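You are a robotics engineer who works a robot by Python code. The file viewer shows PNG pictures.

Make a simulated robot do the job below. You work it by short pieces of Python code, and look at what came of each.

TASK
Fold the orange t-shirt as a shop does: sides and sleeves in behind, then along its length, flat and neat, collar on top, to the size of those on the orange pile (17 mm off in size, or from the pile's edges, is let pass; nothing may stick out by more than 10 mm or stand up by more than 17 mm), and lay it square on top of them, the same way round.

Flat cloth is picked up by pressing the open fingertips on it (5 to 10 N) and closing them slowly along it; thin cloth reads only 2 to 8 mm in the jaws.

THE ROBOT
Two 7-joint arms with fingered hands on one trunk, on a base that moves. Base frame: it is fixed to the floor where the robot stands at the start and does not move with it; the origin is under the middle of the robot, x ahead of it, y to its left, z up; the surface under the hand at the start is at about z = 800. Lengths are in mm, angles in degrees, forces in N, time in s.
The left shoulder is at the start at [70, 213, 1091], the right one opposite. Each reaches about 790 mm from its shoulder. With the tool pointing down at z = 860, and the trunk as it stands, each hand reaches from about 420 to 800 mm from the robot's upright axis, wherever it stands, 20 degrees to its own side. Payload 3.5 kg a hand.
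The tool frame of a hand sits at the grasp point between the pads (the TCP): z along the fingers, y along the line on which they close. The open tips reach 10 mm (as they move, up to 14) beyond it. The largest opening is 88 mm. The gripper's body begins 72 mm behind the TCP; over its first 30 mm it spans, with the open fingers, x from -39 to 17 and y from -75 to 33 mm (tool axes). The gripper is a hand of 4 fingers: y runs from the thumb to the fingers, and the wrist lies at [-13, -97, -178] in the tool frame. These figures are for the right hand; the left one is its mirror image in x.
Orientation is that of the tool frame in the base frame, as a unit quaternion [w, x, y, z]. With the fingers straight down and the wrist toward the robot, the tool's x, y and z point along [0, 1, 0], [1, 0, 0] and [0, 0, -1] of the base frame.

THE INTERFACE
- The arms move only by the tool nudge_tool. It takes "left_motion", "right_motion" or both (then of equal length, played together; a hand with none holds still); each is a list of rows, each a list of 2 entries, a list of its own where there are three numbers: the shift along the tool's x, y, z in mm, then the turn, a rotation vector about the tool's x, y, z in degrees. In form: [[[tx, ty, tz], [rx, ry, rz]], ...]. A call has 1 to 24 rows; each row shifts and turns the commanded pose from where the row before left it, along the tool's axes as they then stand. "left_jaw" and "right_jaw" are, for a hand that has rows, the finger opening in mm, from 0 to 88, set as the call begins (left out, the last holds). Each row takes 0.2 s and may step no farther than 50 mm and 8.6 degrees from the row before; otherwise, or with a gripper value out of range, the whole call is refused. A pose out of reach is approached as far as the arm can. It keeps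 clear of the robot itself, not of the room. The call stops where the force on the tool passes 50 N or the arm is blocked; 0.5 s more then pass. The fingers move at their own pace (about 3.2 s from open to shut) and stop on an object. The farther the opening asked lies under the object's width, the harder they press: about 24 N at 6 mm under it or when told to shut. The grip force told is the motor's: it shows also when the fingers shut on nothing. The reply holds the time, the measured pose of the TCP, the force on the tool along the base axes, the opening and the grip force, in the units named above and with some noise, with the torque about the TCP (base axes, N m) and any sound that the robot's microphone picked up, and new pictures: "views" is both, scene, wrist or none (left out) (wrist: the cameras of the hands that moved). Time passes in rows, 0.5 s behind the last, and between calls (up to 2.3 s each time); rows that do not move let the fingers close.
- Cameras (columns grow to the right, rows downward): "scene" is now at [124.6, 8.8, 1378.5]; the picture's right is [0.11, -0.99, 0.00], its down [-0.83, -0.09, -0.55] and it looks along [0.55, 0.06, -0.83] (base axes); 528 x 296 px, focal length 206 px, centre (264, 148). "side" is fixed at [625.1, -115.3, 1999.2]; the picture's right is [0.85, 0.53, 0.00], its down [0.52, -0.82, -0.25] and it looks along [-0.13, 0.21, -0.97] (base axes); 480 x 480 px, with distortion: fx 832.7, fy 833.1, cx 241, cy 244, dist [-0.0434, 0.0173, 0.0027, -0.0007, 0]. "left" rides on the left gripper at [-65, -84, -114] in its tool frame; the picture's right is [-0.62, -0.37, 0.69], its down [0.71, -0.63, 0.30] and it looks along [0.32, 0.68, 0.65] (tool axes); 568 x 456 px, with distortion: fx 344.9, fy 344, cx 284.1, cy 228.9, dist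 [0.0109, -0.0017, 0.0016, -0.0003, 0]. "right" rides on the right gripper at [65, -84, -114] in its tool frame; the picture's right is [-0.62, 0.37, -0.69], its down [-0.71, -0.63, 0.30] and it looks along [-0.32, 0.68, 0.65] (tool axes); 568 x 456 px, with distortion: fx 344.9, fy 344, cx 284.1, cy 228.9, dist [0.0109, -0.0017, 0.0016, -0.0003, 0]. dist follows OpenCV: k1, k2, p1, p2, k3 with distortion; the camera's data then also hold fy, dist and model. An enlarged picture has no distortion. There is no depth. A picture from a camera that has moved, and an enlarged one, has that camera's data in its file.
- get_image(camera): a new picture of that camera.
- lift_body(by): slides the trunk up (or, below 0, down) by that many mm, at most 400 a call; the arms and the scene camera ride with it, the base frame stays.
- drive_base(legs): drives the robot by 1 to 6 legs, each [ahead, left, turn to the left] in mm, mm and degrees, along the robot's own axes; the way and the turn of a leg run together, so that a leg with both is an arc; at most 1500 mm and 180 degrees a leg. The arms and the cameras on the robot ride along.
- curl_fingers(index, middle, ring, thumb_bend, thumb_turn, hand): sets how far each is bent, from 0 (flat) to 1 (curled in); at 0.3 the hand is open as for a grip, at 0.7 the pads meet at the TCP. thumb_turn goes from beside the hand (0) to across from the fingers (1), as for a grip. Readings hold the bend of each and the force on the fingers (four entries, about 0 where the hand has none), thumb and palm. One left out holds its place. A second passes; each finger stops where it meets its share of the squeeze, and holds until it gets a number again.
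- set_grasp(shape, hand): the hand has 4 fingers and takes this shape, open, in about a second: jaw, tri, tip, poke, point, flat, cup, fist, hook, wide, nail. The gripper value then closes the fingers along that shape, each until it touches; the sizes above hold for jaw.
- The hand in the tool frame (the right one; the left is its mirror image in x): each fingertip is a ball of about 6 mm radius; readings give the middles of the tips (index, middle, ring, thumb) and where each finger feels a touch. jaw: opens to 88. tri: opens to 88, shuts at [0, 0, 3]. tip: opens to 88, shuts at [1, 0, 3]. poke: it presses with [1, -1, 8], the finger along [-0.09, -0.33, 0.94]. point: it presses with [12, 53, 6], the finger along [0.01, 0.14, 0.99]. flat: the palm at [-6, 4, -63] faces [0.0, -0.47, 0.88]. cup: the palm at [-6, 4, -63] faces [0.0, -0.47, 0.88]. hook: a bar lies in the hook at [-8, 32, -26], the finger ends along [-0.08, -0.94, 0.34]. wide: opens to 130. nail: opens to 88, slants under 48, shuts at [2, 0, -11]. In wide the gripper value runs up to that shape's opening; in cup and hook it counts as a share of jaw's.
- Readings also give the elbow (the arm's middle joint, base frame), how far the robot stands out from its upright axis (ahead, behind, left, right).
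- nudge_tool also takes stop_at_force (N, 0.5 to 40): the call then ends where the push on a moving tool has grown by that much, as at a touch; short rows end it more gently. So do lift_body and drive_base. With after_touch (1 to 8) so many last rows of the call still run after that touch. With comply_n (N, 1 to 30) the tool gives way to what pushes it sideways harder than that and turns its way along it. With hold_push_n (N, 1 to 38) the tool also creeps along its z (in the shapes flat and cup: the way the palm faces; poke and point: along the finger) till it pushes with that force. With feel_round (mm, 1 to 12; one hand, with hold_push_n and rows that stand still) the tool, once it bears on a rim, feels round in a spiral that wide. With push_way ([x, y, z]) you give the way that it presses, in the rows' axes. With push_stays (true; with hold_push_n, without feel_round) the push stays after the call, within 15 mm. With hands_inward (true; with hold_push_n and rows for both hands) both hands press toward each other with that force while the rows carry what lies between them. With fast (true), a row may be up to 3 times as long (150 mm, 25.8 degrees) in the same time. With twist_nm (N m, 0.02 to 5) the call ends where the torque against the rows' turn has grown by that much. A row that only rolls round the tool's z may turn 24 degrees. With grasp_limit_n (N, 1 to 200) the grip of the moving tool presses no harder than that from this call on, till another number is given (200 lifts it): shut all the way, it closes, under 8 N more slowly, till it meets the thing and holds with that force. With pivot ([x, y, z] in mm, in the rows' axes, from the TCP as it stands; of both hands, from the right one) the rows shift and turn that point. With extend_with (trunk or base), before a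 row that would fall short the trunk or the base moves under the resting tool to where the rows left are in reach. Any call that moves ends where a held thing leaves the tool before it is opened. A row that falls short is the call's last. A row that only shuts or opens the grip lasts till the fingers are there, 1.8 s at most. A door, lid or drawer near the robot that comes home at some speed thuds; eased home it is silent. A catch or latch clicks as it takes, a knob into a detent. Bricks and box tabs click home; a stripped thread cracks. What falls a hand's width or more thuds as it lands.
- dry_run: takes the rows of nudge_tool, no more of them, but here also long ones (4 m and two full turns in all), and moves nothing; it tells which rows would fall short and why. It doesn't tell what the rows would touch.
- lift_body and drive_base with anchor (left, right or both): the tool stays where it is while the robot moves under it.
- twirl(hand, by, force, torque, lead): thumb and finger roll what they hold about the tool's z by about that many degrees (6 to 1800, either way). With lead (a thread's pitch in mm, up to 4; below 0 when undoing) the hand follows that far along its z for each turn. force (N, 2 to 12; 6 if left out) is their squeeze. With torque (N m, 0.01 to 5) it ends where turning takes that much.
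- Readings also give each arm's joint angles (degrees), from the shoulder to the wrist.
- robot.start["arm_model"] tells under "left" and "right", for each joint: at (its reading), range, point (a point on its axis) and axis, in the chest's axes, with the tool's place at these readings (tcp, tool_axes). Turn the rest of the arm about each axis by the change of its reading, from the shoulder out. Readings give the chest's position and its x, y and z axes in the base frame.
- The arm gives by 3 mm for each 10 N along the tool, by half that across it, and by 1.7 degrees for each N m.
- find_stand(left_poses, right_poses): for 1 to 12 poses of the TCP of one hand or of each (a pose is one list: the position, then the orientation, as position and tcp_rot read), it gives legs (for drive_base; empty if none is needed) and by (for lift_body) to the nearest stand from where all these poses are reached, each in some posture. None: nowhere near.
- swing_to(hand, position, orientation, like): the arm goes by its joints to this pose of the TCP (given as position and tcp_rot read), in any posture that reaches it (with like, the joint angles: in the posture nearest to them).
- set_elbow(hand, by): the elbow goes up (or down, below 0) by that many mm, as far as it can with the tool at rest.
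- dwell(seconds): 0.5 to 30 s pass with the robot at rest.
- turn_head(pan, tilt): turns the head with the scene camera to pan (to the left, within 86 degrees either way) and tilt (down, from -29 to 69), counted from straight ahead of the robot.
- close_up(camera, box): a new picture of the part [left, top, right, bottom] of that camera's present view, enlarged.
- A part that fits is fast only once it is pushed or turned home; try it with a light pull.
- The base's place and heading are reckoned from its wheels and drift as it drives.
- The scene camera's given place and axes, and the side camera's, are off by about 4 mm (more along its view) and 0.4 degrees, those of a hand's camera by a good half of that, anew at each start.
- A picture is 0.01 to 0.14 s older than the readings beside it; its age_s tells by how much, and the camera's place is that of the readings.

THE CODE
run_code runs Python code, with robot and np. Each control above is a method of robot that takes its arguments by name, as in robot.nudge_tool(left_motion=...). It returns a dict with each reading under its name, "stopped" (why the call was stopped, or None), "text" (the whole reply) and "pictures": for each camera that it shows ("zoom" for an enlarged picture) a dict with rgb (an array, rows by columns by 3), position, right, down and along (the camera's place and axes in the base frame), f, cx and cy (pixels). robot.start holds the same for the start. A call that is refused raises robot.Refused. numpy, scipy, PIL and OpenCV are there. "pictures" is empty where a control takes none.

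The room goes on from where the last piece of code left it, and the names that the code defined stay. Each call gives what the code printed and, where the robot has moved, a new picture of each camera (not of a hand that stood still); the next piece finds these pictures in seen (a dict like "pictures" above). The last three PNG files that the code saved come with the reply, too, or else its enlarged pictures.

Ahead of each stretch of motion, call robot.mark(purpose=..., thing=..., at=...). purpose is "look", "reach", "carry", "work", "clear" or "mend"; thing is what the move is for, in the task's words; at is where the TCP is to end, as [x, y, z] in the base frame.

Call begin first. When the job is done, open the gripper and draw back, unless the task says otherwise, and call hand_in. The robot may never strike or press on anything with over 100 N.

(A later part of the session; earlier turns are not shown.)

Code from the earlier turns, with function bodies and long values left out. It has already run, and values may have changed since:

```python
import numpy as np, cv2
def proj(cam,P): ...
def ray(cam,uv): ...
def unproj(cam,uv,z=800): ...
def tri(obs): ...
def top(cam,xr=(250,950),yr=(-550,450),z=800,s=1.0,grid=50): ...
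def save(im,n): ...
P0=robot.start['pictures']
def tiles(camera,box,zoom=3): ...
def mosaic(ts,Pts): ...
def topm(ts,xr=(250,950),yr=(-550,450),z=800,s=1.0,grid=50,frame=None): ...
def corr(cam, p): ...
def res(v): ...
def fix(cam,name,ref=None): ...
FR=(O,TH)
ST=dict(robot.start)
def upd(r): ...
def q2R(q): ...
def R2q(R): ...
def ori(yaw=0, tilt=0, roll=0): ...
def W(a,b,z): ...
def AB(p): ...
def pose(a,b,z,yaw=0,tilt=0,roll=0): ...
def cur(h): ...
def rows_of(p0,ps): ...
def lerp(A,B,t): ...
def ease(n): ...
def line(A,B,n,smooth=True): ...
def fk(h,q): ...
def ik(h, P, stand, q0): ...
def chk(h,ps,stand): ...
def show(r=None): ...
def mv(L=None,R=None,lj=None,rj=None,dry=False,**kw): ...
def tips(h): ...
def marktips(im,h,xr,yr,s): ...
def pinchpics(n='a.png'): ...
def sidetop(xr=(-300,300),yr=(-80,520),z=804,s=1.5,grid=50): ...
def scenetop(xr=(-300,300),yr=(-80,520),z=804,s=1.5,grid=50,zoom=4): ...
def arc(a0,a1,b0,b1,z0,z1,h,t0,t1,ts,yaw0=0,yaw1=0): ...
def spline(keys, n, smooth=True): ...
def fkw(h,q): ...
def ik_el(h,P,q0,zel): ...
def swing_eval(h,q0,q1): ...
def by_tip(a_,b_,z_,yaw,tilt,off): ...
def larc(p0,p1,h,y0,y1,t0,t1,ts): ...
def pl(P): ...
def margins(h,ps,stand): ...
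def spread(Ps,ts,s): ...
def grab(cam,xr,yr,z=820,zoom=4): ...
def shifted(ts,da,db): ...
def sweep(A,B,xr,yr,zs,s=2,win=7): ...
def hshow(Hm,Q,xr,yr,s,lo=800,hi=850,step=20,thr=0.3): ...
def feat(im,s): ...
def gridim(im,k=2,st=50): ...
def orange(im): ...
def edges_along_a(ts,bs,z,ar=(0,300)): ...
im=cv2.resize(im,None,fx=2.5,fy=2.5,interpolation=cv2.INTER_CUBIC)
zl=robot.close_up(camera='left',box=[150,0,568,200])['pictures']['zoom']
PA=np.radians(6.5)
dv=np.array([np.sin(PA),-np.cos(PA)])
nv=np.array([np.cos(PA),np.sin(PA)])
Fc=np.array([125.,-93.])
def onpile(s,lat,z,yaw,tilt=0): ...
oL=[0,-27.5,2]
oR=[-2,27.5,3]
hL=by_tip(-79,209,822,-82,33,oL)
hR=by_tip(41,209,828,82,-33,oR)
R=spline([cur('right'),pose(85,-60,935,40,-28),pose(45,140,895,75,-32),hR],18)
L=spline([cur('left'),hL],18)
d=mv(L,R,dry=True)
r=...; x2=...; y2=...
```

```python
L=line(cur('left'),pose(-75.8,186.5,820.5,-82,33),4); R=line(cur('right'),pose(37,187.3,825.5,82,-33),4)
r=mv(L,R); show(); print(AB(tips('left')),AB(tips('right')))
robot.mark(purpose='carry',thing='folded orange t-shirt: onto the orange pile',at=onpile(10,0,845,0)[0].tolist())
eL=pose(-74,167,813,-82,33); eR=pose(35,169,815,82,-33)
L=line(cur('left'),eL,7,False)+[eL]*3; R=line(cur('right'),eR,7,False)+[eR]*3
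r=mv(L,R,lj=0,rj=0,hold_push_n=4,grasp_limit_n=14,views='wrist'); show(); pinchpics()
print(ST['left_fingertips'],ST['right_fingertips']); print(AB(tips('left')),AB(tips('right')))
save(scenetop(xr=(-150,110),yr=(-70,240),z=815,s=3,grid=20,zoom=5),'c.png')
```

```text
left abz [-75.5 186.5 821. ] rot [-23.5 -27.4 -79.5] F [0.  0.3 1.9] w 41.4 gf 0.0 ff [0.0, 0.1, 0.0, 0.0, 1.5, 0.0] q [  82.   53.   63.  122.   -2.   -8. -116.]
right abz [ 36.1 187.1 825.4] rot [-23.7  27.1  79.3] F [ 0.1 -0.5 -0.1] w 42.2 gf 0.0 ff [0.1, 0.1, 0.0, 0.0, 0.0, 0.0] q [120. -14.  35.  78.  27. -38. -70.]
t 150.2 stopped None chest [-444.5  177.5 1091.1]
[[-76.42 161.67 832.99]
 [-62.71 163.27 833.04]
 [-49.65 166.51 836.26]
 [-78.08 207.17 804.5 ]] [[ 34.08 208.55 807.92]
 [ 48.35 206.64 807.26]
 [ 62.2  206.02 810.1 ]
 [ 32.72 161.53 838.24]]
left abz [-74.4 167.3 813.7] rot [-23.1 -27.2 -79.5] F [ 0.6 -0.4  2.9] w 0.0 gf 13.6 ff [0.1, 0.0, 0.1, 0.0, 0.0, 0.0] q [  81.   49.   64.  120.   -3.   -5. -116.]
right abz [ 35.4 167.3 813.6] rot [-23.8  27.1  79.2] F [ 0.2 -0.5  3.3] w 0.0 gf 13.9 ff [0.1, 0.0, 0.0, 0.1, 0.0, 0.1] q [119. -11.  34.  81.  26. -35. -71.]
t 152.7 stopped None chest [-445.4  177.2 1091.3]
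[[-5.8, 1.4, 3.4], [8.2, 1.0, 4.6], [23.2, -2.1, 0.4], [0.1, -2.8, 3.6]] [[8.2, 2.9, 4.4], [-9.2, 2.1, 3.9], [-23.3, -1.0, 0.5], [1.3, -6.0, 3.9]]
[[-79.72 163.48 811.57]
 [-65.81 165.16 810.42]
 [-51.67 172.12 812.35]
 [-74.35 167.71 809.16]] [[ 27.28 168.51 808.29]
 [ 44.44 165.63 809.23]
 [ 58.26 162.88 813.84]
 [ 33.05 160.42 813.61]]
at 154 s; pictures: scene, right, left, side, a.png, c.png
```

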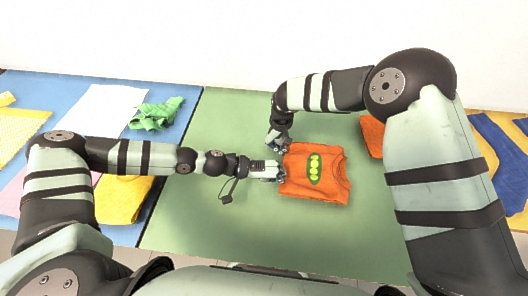

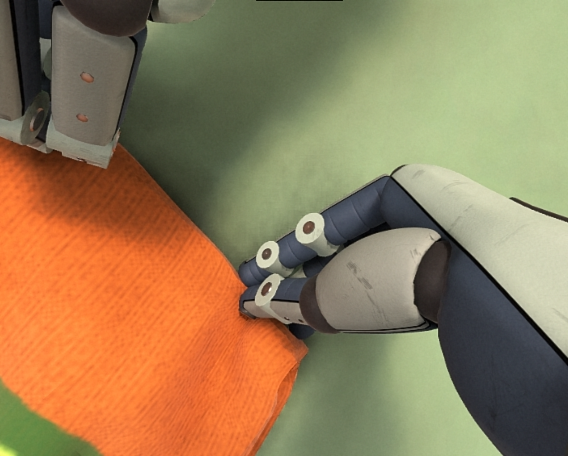

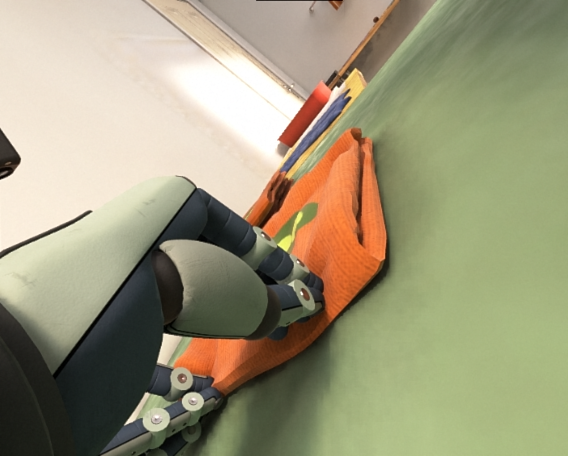

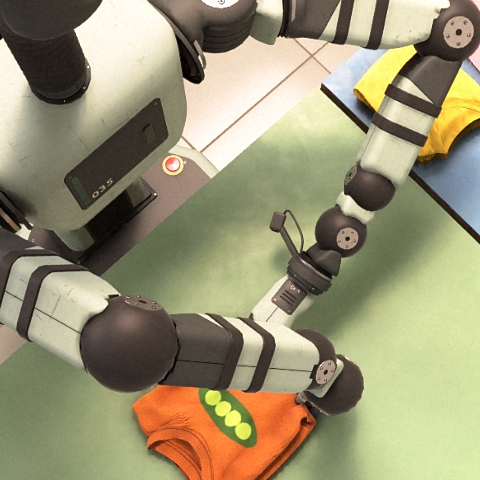

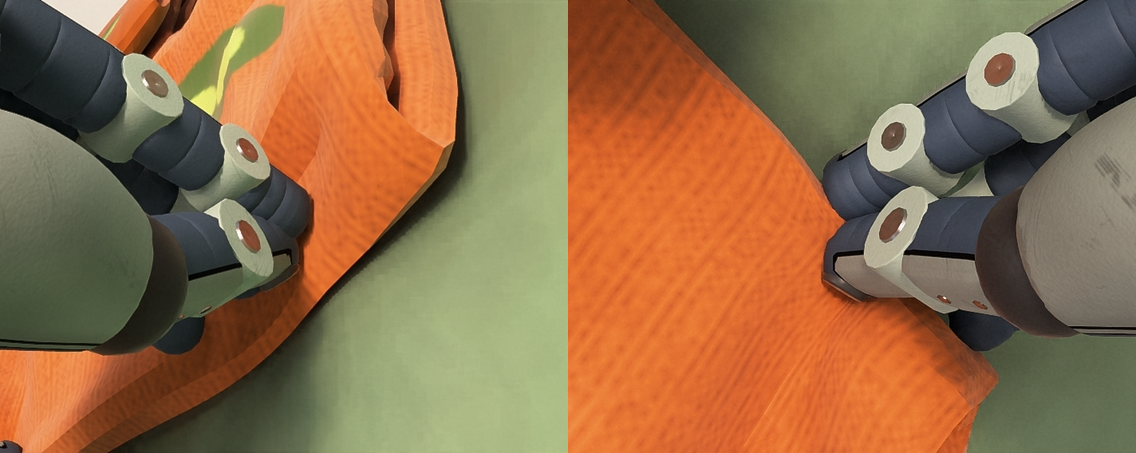

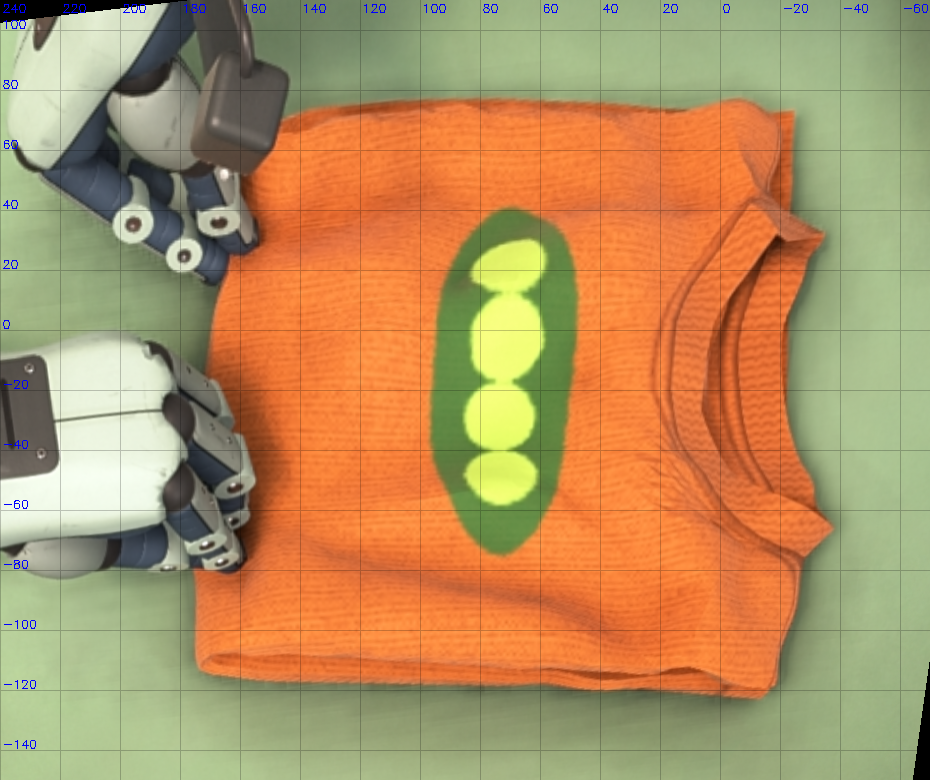

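```python
a=robot.close_up(camera='left',box=[150,340,290,452])['pictures']['zoom']['rgb']
b=robot.close_up(camera='right',box=[210,250,330,370])['pictures']['zoom']['rgb']
save(np.hstack([a,b]),'a.png')
save(np.hstack([topm(grab('right',(-140,100),(110,240),z=812,zoom=2),(-140,100),(110,240),812,3.5,20,FR),topm(grab('left',(-140,100),(110,240),z=812,zoom=2),(-140,100),(110,240),806,3.5,20,FR)]),'b.png')
```

```text
at 159 s; pictures: a.png, b.png
```

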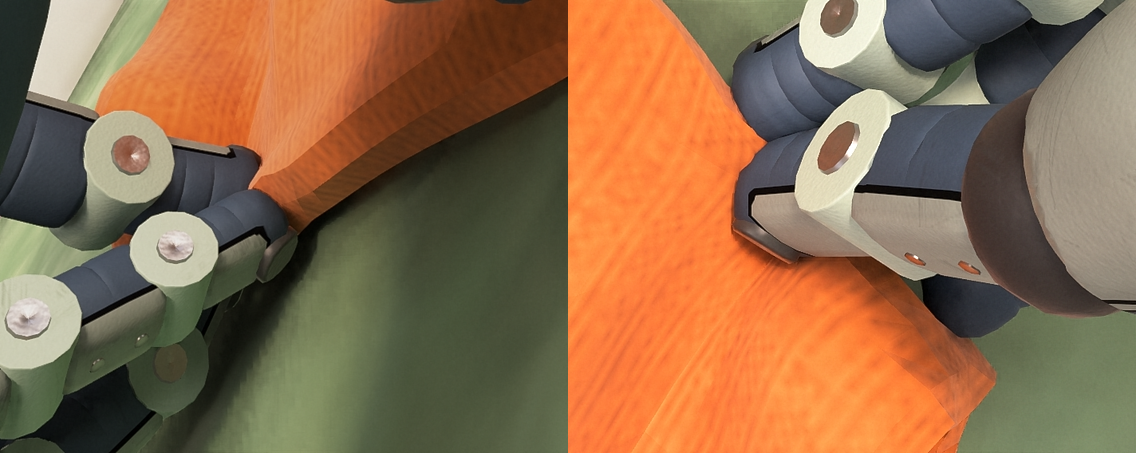

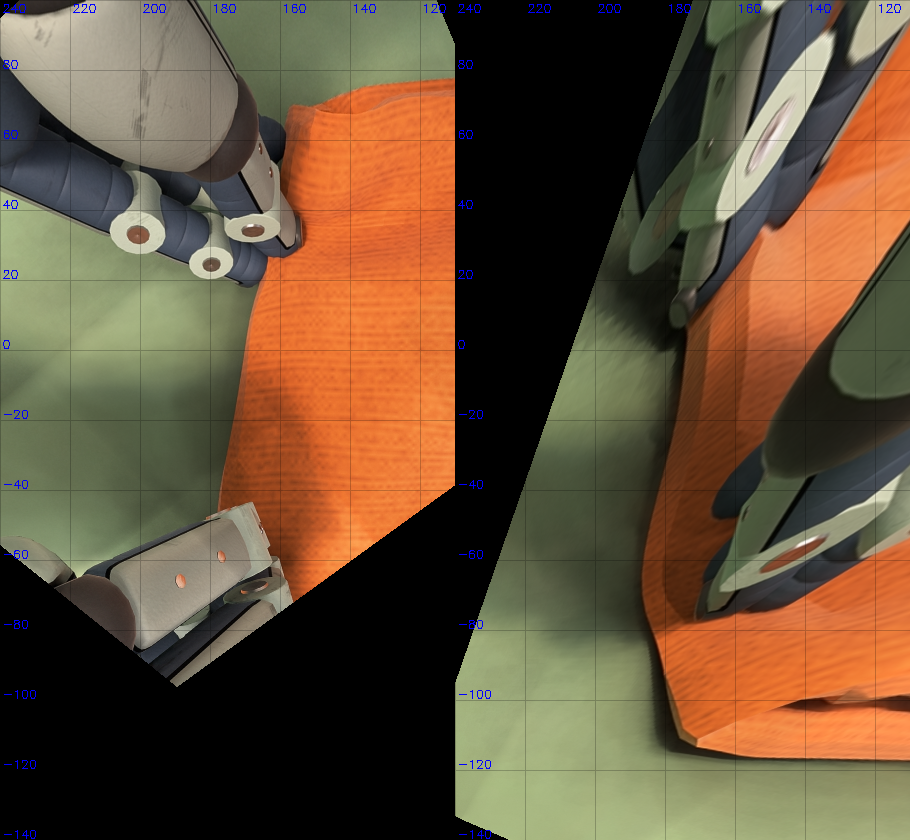

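```python
robot.mark(purpose='mend',thing='folded orange t-shirt: grip the folded end again',at=W(-20,160,818).tolist())
oL=[0,-20.5,2]; oR=[-2,20.5,3]
hL=by_tip(-78,188,826,-84,17,oL); hR=by_tip(40,176,832,84,-17,oR)
L=spline([cur('left'),pose(-74.5,167,832,-82,30),hL],7); R=spline([cur('right'),pose(35.5,167,834,82,-30),hR],7)
r=mv(L,R,lj=28,rj=28,views='wrist'); show(); print(AB(tips('left')),AB(tips('right')))
save(np.hstack([marktips(topm(grab(h,x2,y2,z=812,zoom=2),x2,y2,812,3,20,FR),h,x2,y2,3) for h in ('left','right')]+[topm(grab('scene',x2,y2,zoom=6),x2,y2,812,3,20,FR)]),'a.png')
```

```text
left abz [-76.1 169.1 832.1] rot [-12.7 -13.3 -83.5] F [0.3 0.2 0. ] w 27.5 gf 0.0 ff [0.0, 0.0, 0.0, 0.0, 0.0, 0.0] q [  96.   42.   64.  123.   16.    0. -100.]
right abz [ 36.3 157.5 839.5] rot [-12.2  13.9  83.8] F [ 0.2 -0.1 -0.3] w 28.6 gf 0.0 ff [0.1, 0.0, 0.0, 0.1, 0.1, 0.1] q [123.   4.  36.  92.  15. -28. -76.]
t 161.1 stopped None chest [-444.2  176.8 1091.3]
[[-78.99 148.83 835.11]
 [-65.29 149.49 834.68]
 [-51.75 152.02 837.34]
 [-77.9  188.65 823.05]] [[ 33.01 176.68 831.01]
 [ 47.04 174.33 830.11]
 [ 61.13 173.4  833.89]
 [ 34.17 136.25 843.38]]
at 161 s; pictures: scene, right, left, side, a.png
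```

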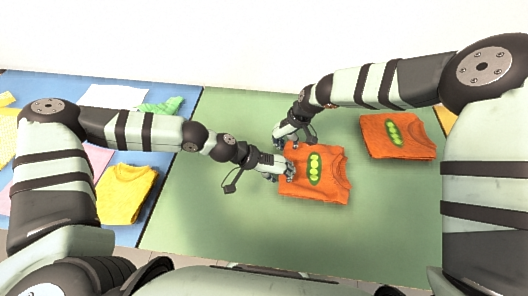

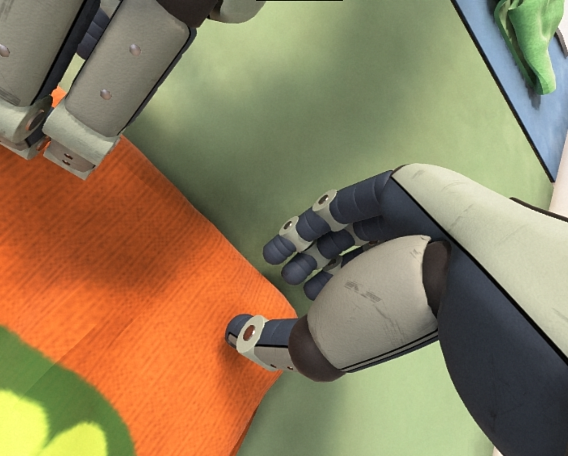

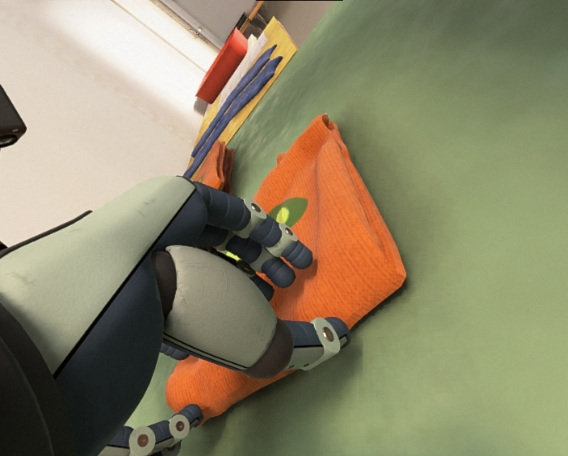

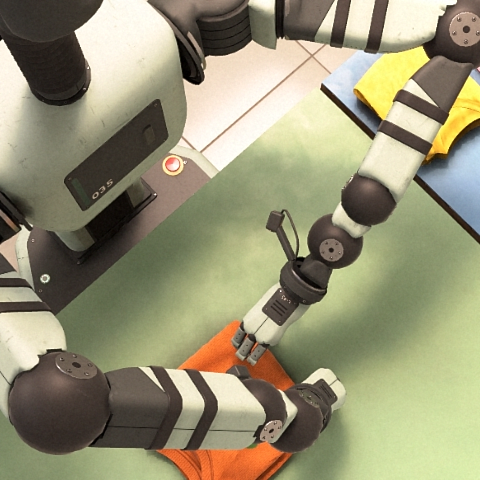

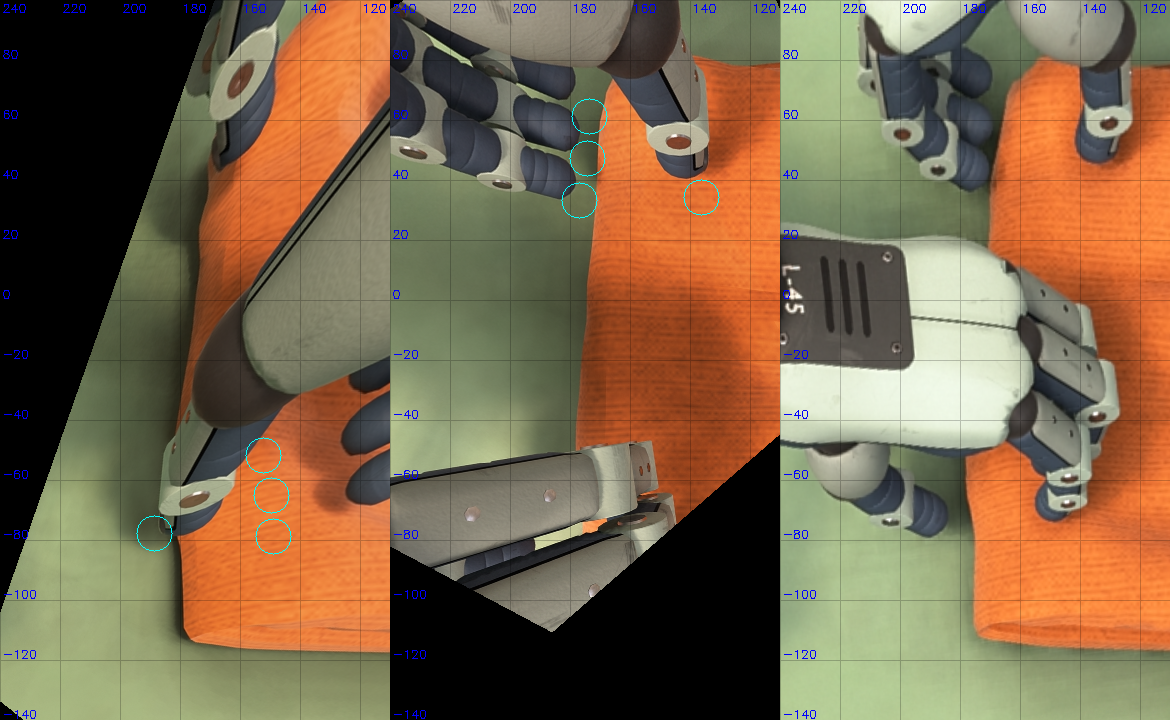

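```python
import inspect
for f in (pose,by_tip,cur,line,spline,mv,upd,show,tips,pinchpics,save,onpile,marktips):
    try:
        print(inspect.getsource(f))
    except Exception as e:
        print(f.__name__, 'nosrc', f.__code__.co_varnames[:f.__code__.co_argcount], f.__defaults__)
show()
print(tips('left')); print(tips('right'))
pinchpics('p0')
```

```text
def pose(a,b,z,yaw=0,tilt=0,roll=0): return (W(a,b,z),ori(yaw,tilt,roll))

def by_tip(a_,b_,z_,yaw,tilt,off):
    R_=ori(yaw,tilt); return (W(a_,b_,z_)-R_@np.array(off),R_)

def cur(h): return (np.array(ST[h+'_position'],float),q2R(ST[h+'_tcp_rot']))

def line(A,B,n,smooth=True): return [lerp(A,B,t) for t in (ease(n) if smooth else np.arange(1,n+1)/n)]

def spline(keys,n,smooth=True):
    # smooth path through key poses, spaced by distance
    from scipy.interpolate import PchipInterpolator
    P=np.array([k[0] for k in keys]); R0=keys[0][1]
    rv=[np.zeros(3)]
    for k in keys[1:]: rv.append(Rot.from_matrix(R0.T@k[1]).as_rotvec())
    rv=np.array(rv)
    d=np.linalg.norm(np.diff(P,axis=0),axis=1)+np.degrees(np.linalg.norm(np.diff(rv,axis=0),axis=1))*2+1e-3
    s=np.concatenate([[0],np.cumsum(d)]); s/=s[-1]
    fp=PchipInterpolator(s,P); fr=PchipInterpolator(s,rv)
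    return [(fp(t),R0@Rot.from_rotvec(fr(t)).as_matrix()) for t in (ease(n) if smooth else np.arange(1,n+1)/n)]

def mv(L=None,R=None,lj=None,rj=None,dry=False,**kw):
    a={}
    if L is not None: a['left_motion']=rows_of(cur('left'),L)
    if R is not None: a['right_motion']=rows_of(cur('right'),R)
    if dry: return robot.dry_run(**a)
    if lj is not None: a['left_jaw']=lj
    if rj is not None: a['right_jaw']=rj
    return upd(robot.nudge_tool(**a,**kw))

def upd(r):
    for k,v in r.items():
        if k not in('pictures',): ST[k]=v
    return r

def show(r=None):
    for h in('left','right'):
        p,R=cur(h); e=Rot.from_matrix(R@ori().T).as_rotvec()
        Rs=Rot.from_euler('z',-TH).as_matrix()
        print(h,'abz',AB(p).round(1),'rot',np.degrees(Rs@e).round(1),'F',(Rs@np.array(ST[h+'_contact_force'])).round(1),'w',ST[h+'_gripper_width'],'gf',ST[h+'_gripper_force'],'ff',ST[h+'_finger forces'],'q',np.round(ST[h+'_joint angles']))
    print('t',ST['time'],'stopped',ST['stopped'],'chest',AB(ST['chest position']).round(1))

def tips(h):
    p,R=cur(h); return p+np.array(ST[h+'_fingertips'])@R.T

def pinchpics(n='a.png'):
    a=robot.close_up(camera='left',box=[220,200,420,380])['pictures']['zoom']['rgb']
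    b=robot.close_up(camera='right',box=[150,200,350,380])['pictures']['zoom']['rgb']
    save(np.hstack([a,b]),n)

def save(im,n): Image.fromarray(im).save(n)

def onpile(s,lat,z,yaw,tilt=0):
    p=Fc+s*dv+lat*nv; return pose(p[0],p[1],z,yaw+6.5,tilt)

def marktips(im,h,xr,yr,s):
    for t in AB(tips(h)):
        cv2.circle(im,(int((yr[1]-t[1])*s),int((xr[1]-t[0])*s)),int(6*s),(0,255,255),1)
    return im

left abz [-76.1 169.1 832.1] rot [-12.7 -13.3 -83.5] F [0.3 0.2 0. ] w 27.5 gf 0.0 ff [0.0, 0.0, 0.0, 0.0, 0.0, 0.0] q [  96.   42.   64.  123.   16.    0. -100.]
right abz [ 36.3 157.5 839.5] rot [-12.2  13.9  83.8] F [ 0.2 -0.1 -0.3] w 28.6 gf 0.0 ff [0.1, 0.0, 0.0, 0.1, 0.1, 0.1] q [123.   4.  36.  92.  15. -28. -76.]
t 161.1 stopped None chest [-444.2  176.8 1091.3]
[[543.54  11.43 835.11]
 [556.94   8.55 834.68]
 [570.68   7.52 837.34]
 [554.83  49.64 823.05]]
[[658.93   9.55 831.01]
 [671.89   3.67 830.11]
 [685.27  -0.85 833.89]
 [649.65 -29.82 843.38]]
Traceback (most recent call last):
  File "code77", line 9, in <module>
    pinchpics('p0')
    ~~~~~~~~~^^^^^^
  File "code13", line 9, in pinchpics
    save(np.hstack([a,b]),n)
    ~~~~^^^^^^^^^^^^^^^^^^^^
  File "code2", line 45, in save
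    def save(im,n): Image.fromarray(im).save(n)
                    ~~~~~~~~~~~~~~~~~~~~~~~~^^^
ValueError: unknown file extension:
at 161 s; pictures: 597_zoom.png, 598_zoom.png
```

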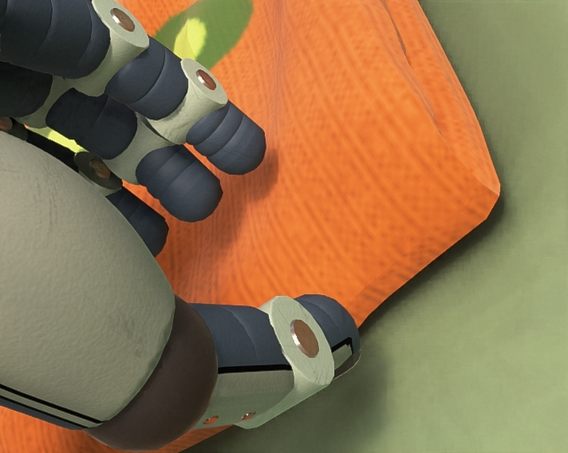

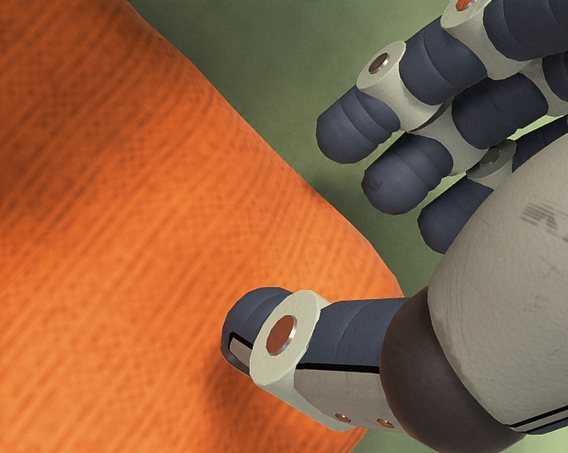

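```python
r=robot.get_image(camera='scene'); save(cv2.resize(r['pictures']['scene']['rgb'],None,fx=2,fy=2,interpolation=cv2.INTER_CUBIC),'s.png')
r=robot.get_image(camera='side'); save(cv2.resize(r['pictures']['side']['rgb'],None,fx=2,fy=2,interpolation=cv2.INTER_CUBIC),'d.png')
print(AB(tips('left')).round(1)); print(AB(tips('right')).round(1))
```

```text
[[-79.  148.8 835.1]
 [-65.3 149.5 834.7]
 [-51.8 152.  837.3]
 [-77.9 188.7 823. ]]
[[ 33.  176.7 831. ]
 [ 47.  174.3 830.1]
 [ 61.1 173.4 833.9]
 [ 34.2 136.2 843.4]]
at 161 s; pictures: s.png, d.png
```

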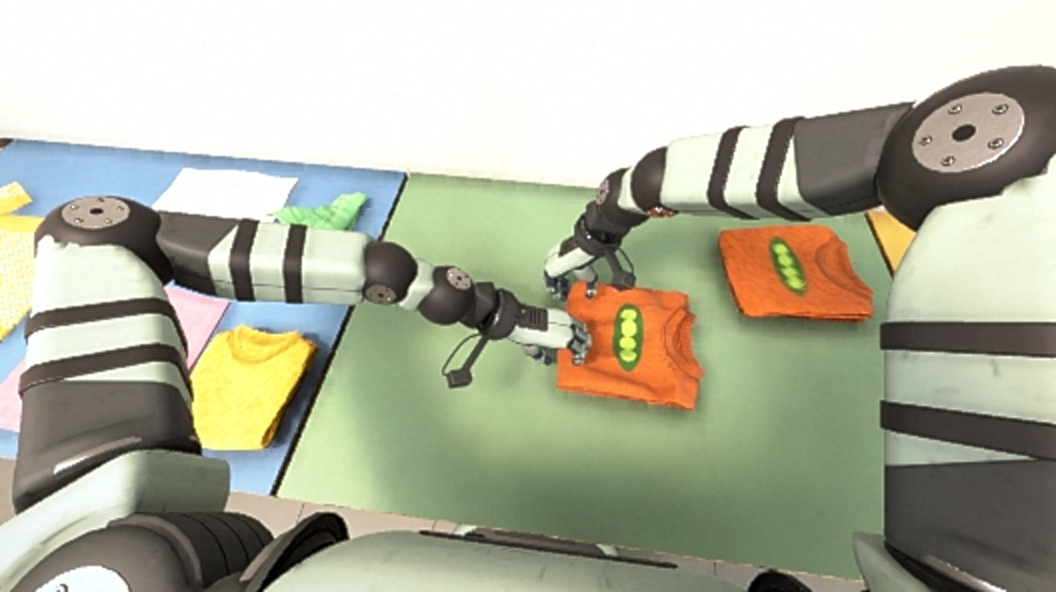

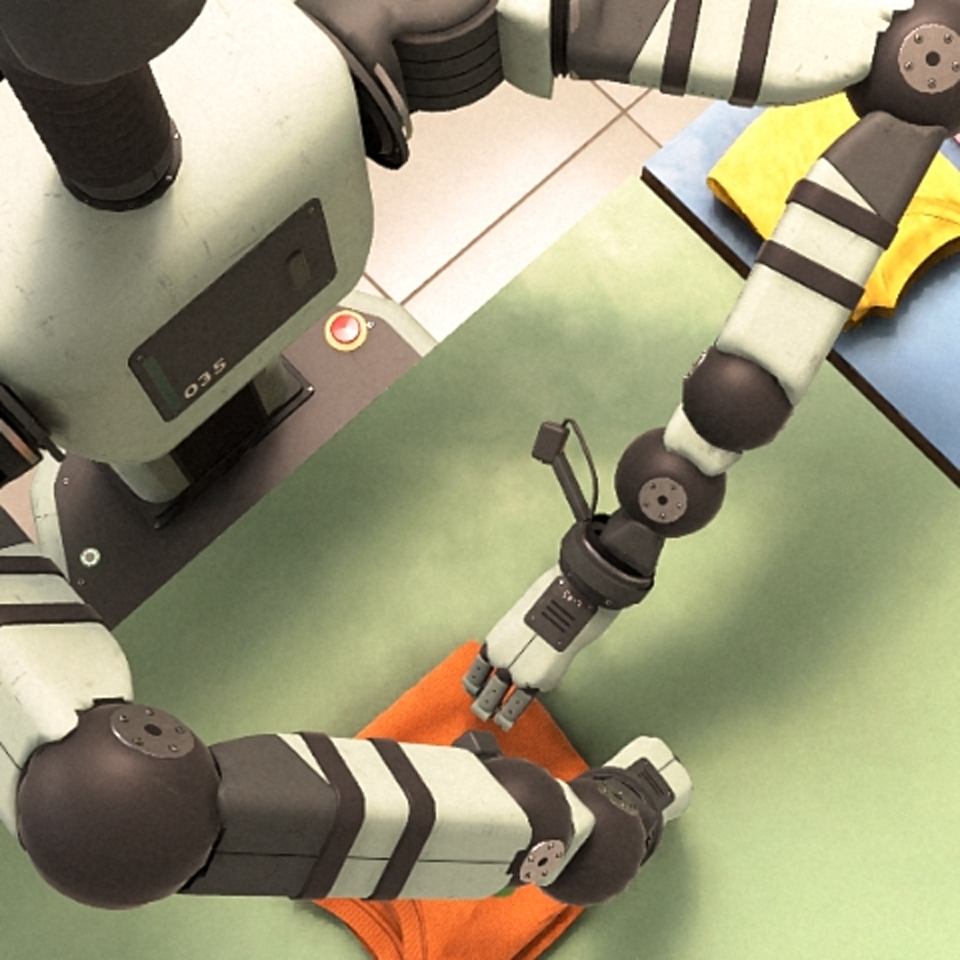

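```python
robot.mark(purpose='reach',thing='orange t-shirt (folded end)',at=W(-76,166,812).round().tolist())
PL=pose(-76,166,813,-84,17); PR=pose(36.3,159,816.5,84,-17)
r=mv(line(cur('left'),PL,4)+[PL]*2,line(cur('right'),PR,4)+[PR]*2)
show(); print(AB(tips('left')).round(1)); print(AB(tips('right')).round(1)); pinchpics('p.png')
```

```text
left abz [-75.7 165.7 813.5] rot [-12.8 -14.1 -83.1] F [-0.2  0.5  2. ] w 27.5 gf 0.0 ff [0.0, 0.0, 0.0, 0.0, 1.0, 0.0] q [  92.   41.   63.  122.   13.    2. -103.]
right abz [ 36.  158.3 816.8] rot [-12.2  14.   83.3] F [ 0.3 -0.3  0. ] w 28.6 gf 0.1 ff [0.1, 0.0, 0.0, 0.1, 0.1, 0.0] q [120.   4.  35.  91.  14. -26. -76.]
t 162.3 stopped None chest [-444.5  176.7 1091.4]
[[-78.4 145.5 816.7]
 [-64.7 146.2 816.4]
 [-51.2 148.9 819.1]
 [-78.1 183.3 804.8]]
[[ 32.9 177.4 808.3]
 [ 46.9 174.9 807.4]
 [ 61.  173.9 811.1]
 [ 34.1 137.2 820.5]]
at 162 s; pictures: scene, right, left, side, p.png
```

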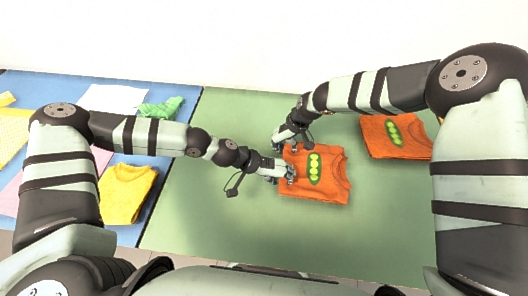

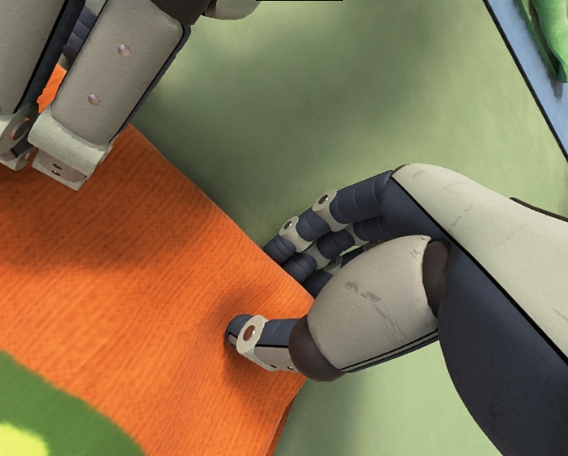

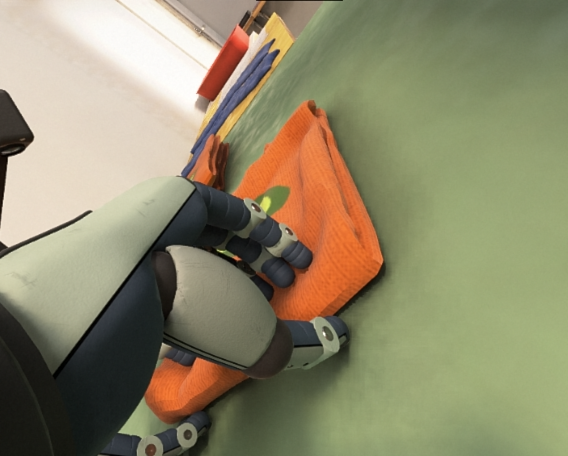

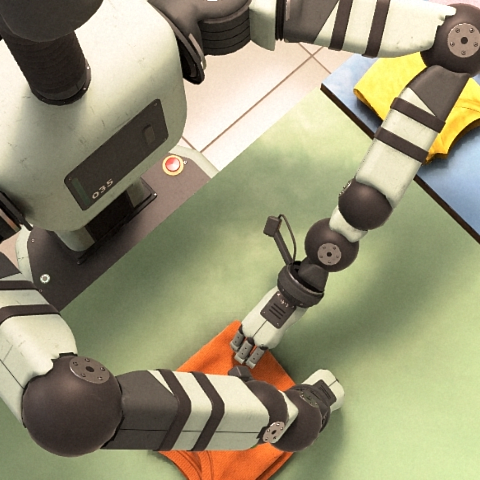

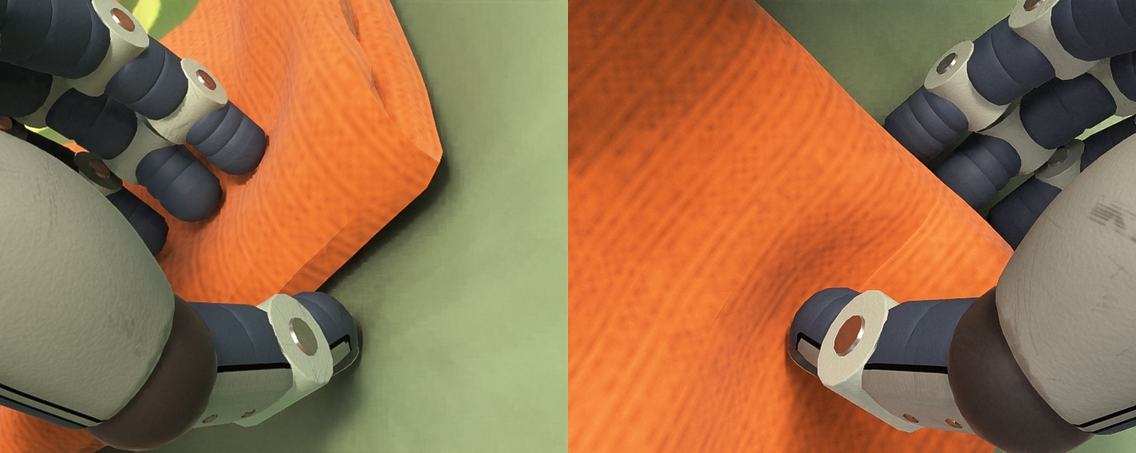

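```python
def about(h,idx,yaw,tilt,d=(0,0,0)):
    off=np.array(ST[h+'_fingertips'])[idx]; t=AB(tips(h))[idx]
    return by_tip(t[0]+d[0],t[1]+d[1],t[2]+d[2],yaw,tilt,off)
robot.mark(purpose='reach',thing='orange t-shirt (folded end)',at=W(-76,165,808).round().tolist())
PL=about('left',3,-84,8,(0,0,-1)); PR=about('right',1,84,-9,(0,0,-1))
r=mv(line(cur('left'),PL,3)+[PL]*3,line(cur('right'),PR,3)+[PR]*3,hold_push_n=7)
print(r['text'][:600])
show(); print(AB(tips('left')).round(1)); print(AB(tips('right')).round(1)); pinchpics('p.png')
```

```text
time: 163.7
left_position: [550.7, 24.5, 810.4]
left_tcp_rot: [0.072, 0.994, -0.077, -0.001]
left_contact_force: [0.3, 1.4, 7.3]
left_mean force: [-0.35, 1.15, 5.56]
left_ft_torque: [-0.11, 0.03, -0.01]
left_gripper_width: 28.1
left_gripper_force: 0.1
left_shape: jaw
left_bend: [0.58, 0.58, 0.57, 0.57, 1.0]
left_finger forces: [0.0, 0.0, 0.0, 0.0, 0.8, 0.0]
left_fingertips: [[-5.0, 18.8, 2.9], [9.4, 19.1, 3.3], [22.5, 20.2, 0.4], [-1.2, -21.9, 2.2]]
left_touch: [-, -, -, [-3.2, -24.3, 9.8]]
left_joint angles: [97.8, 34.4, 62.7, 120.9, 21.7, 4.2, -95.0]
left_elbow: [600.9, 396.9, 1113.0]
right_
left abz [-75.4 163.3 810.4] rot [ -5.6  -7.1 -83.8] F [-0.1  1.4  7.3] w 28.1 gf 0.1 ff [0.0, 0.0, 0.0, 0.0, 0.8, 0.0] q [ 98.  34.  63. 121.  22.   4. -95.]
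right abz [ 36.2 157.6 814.5] rot [-6.9  6.9 83.7] F [0.3 0.1 8.4] w 27.7 gf 0.1 ff [5.3, 0.0, 0.0, 0.0, 0.0, 0.0] q [118.  10.  35.  95.   8. -21. -80.]
t 163.7 stopped None chest [-446.   176.7 1091.3]
[[-78.4 143.9 810.2]
 [-64.  145.  810. ]
 [-51.  145.7 813.1]
 [-78.8 184.4 805.1]]
[[ 32.7 176.2 809.2]
 [ 47.3 175.4 807.8]
 [ 61.3 173.8 811.8]
 [ 33.6 136.6 816.2]]
at 164 s; pictures: scene, right, left, side, p.png
```

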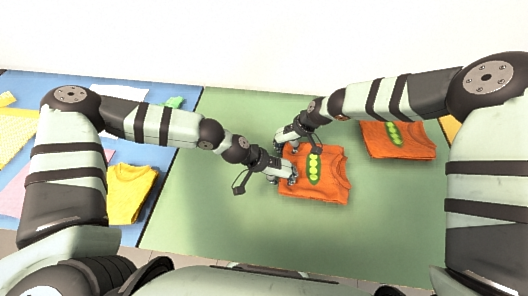

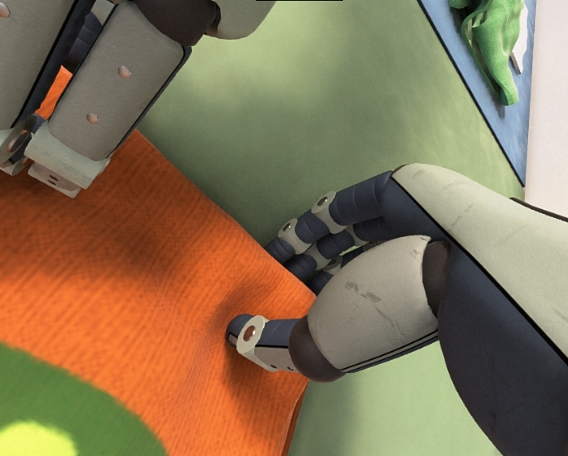

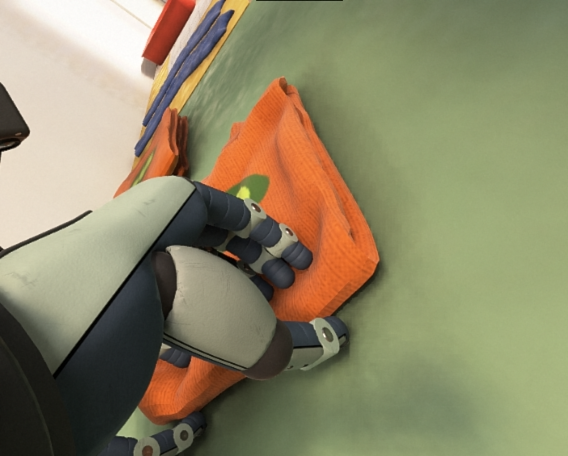

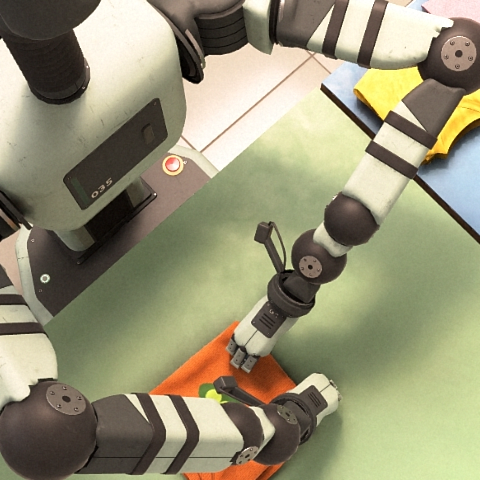

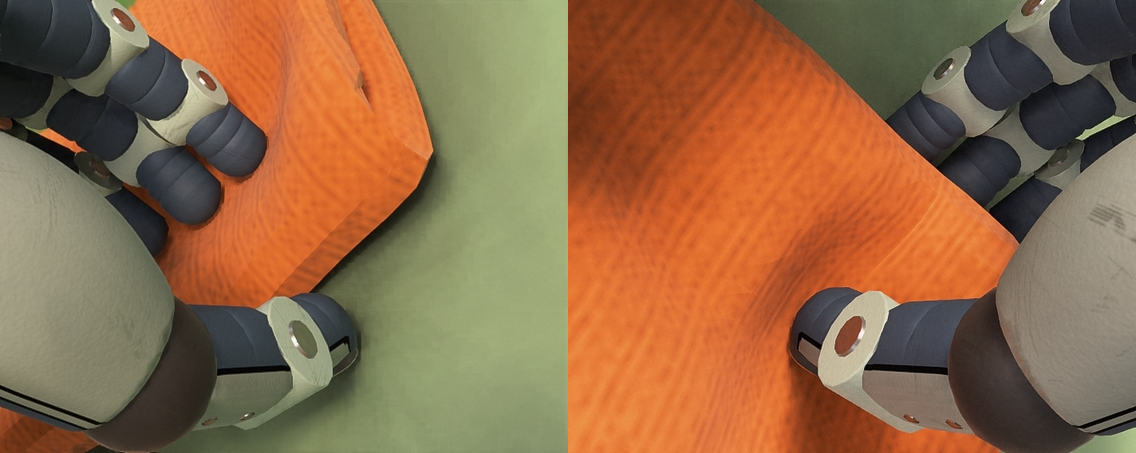

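```python
robot.mark(purpose='reach',thing='orange t-shirt (folded end)',at=W(-76,152,808).round().tolist())
tl=AB(tips('left'))[0]; tr=AB(tips('right'))[3]
PL=by_tip(tl[0],tl[1],tl[2]-1.5,-84,14,[-5,8,3]); PR=by_tip(tr[0],tr[1],tr[2]-2.5,84,-17,[1,-9,3])
print(AB(PL[0]),AB(PR[0]))
r=mv(line(cur('left'),PL,5,False)+[PL]*4,line(cur('right'),PR,5,False)+[PR]*4,lj=0,rj=0,hold_push_n=7,grasp_limit_n=14)
show(); print(AB(tips('left')).round(1)); print(AB(tips('right')).round(1)); pinchpics('p.png')
```

```text
[-74.3  152.82 809.66] [ 35.61 145.89 813.93]
left abz [-73.9 153.3 811.7] rot [-10.3 -10.9 -83.4] F [0.4 0.5 7. ] w 0.0 gf 14.1 ff [0.0, 0.0, 0.0, 0.0, 0.0, 0.0] q [ 94.  36.  63. 120.  16.   3. -99.]
right abz [ 34.8 145.1 811.9] rot [-12.5  14.2  83.5] F [-1.5 -0.7  7.8] w 0.0 gf 13.8 ff [0.0, 0.1, 0.0, 0.0, 0.0, 0.1] q [120.   5.  34.  92.  14. -25. -78.]
t 165.8 stopped None chest [-446.1  176.7 1091.3]
[[-77.8 144.9 808.8]
 [-64.3 147.3 811. ]
 [-49.4 155.  811.7]
 [-71.9 158.7 806.2]]
[[ 27.7 145.5 809.2]
 [ 43.8 144.  809. ]
 [ 57.7 142.3 810.1]
 [ 33.9 129.  813.9]]
at 166 s; pictures: scene, right, left, side, p.png
```

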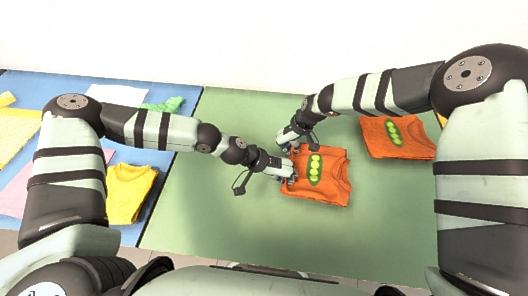

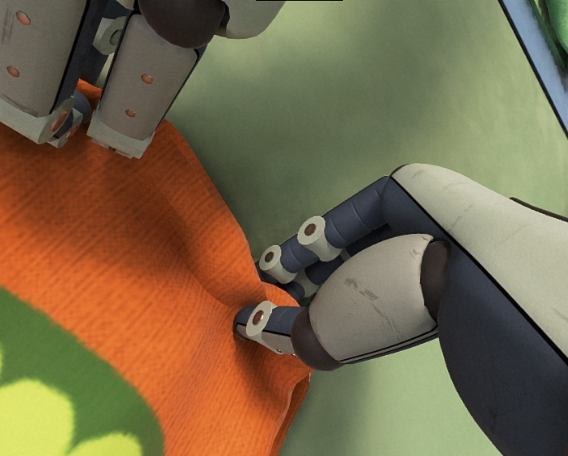

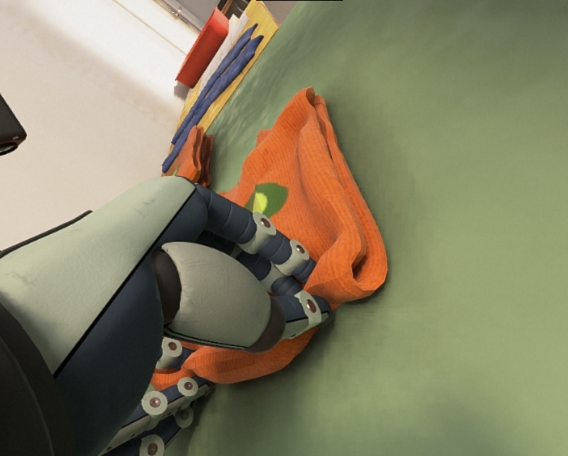

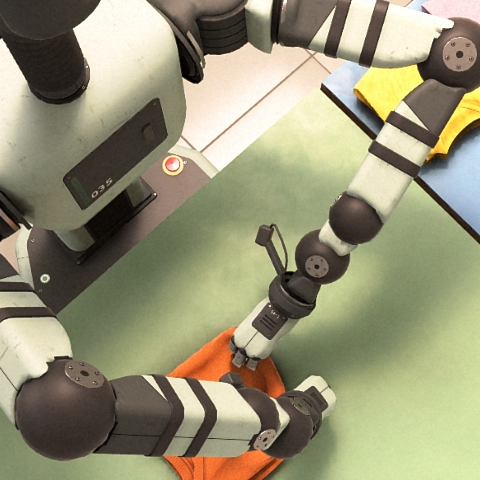

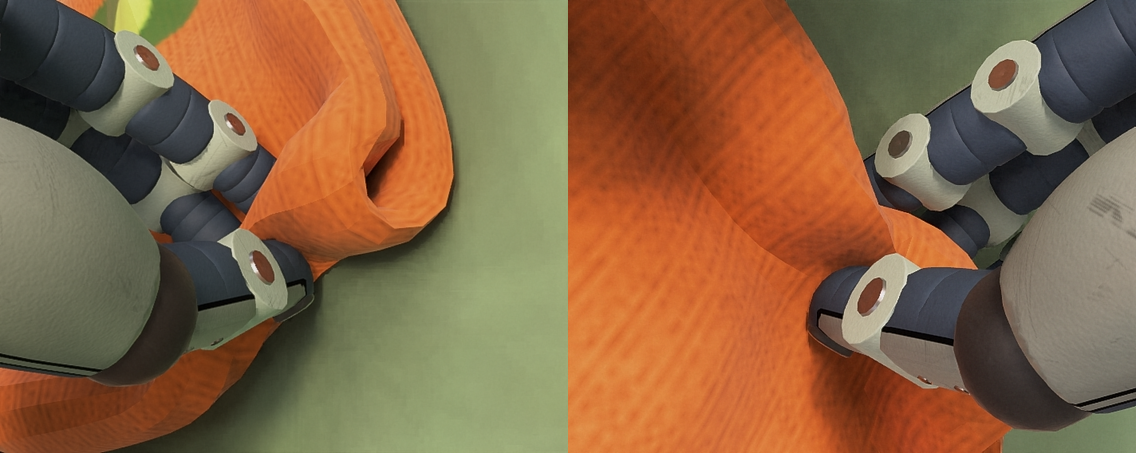

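```python
robot.mark(purpose='carry',thing='orange t-shirt',at=W(-74,135,870).round().tolist())
PL=pose(-74,135,872,-84,10); PR=pose(35,129,872,84,-11)
r=mv(line(cur('left'),PL,6),line(cur('right'),PR,6))
show(); pinchpics('p.png')
```

```text
left abz [-75.1 135.6 867.8] rot [ -7.5  -7.9 -83.9] F [ 0.1 -0.4 -0.1] w 0.0 gf 14.6 ff [0.1, 0.0, 0.1, 0.0, 0.0, 0.0] q [105.  32.  67. 122.  24.   1. -85.]
right abz [ 35.3 127.5 869.1] rot [-7.6  9.  83.9] F [-0.3  0.  -0.4] w 0.0 gf 13.9 ff [0.0, 0.0, 0.0, 0.0, 0.1, 0.0] q [127.  14.  34.  98.  10. -29. -79.]
t 168.1 stopped None chest [-444.5  176.  1091.2]
at 168 s; pictures: scene, right, left, side, p.png
```

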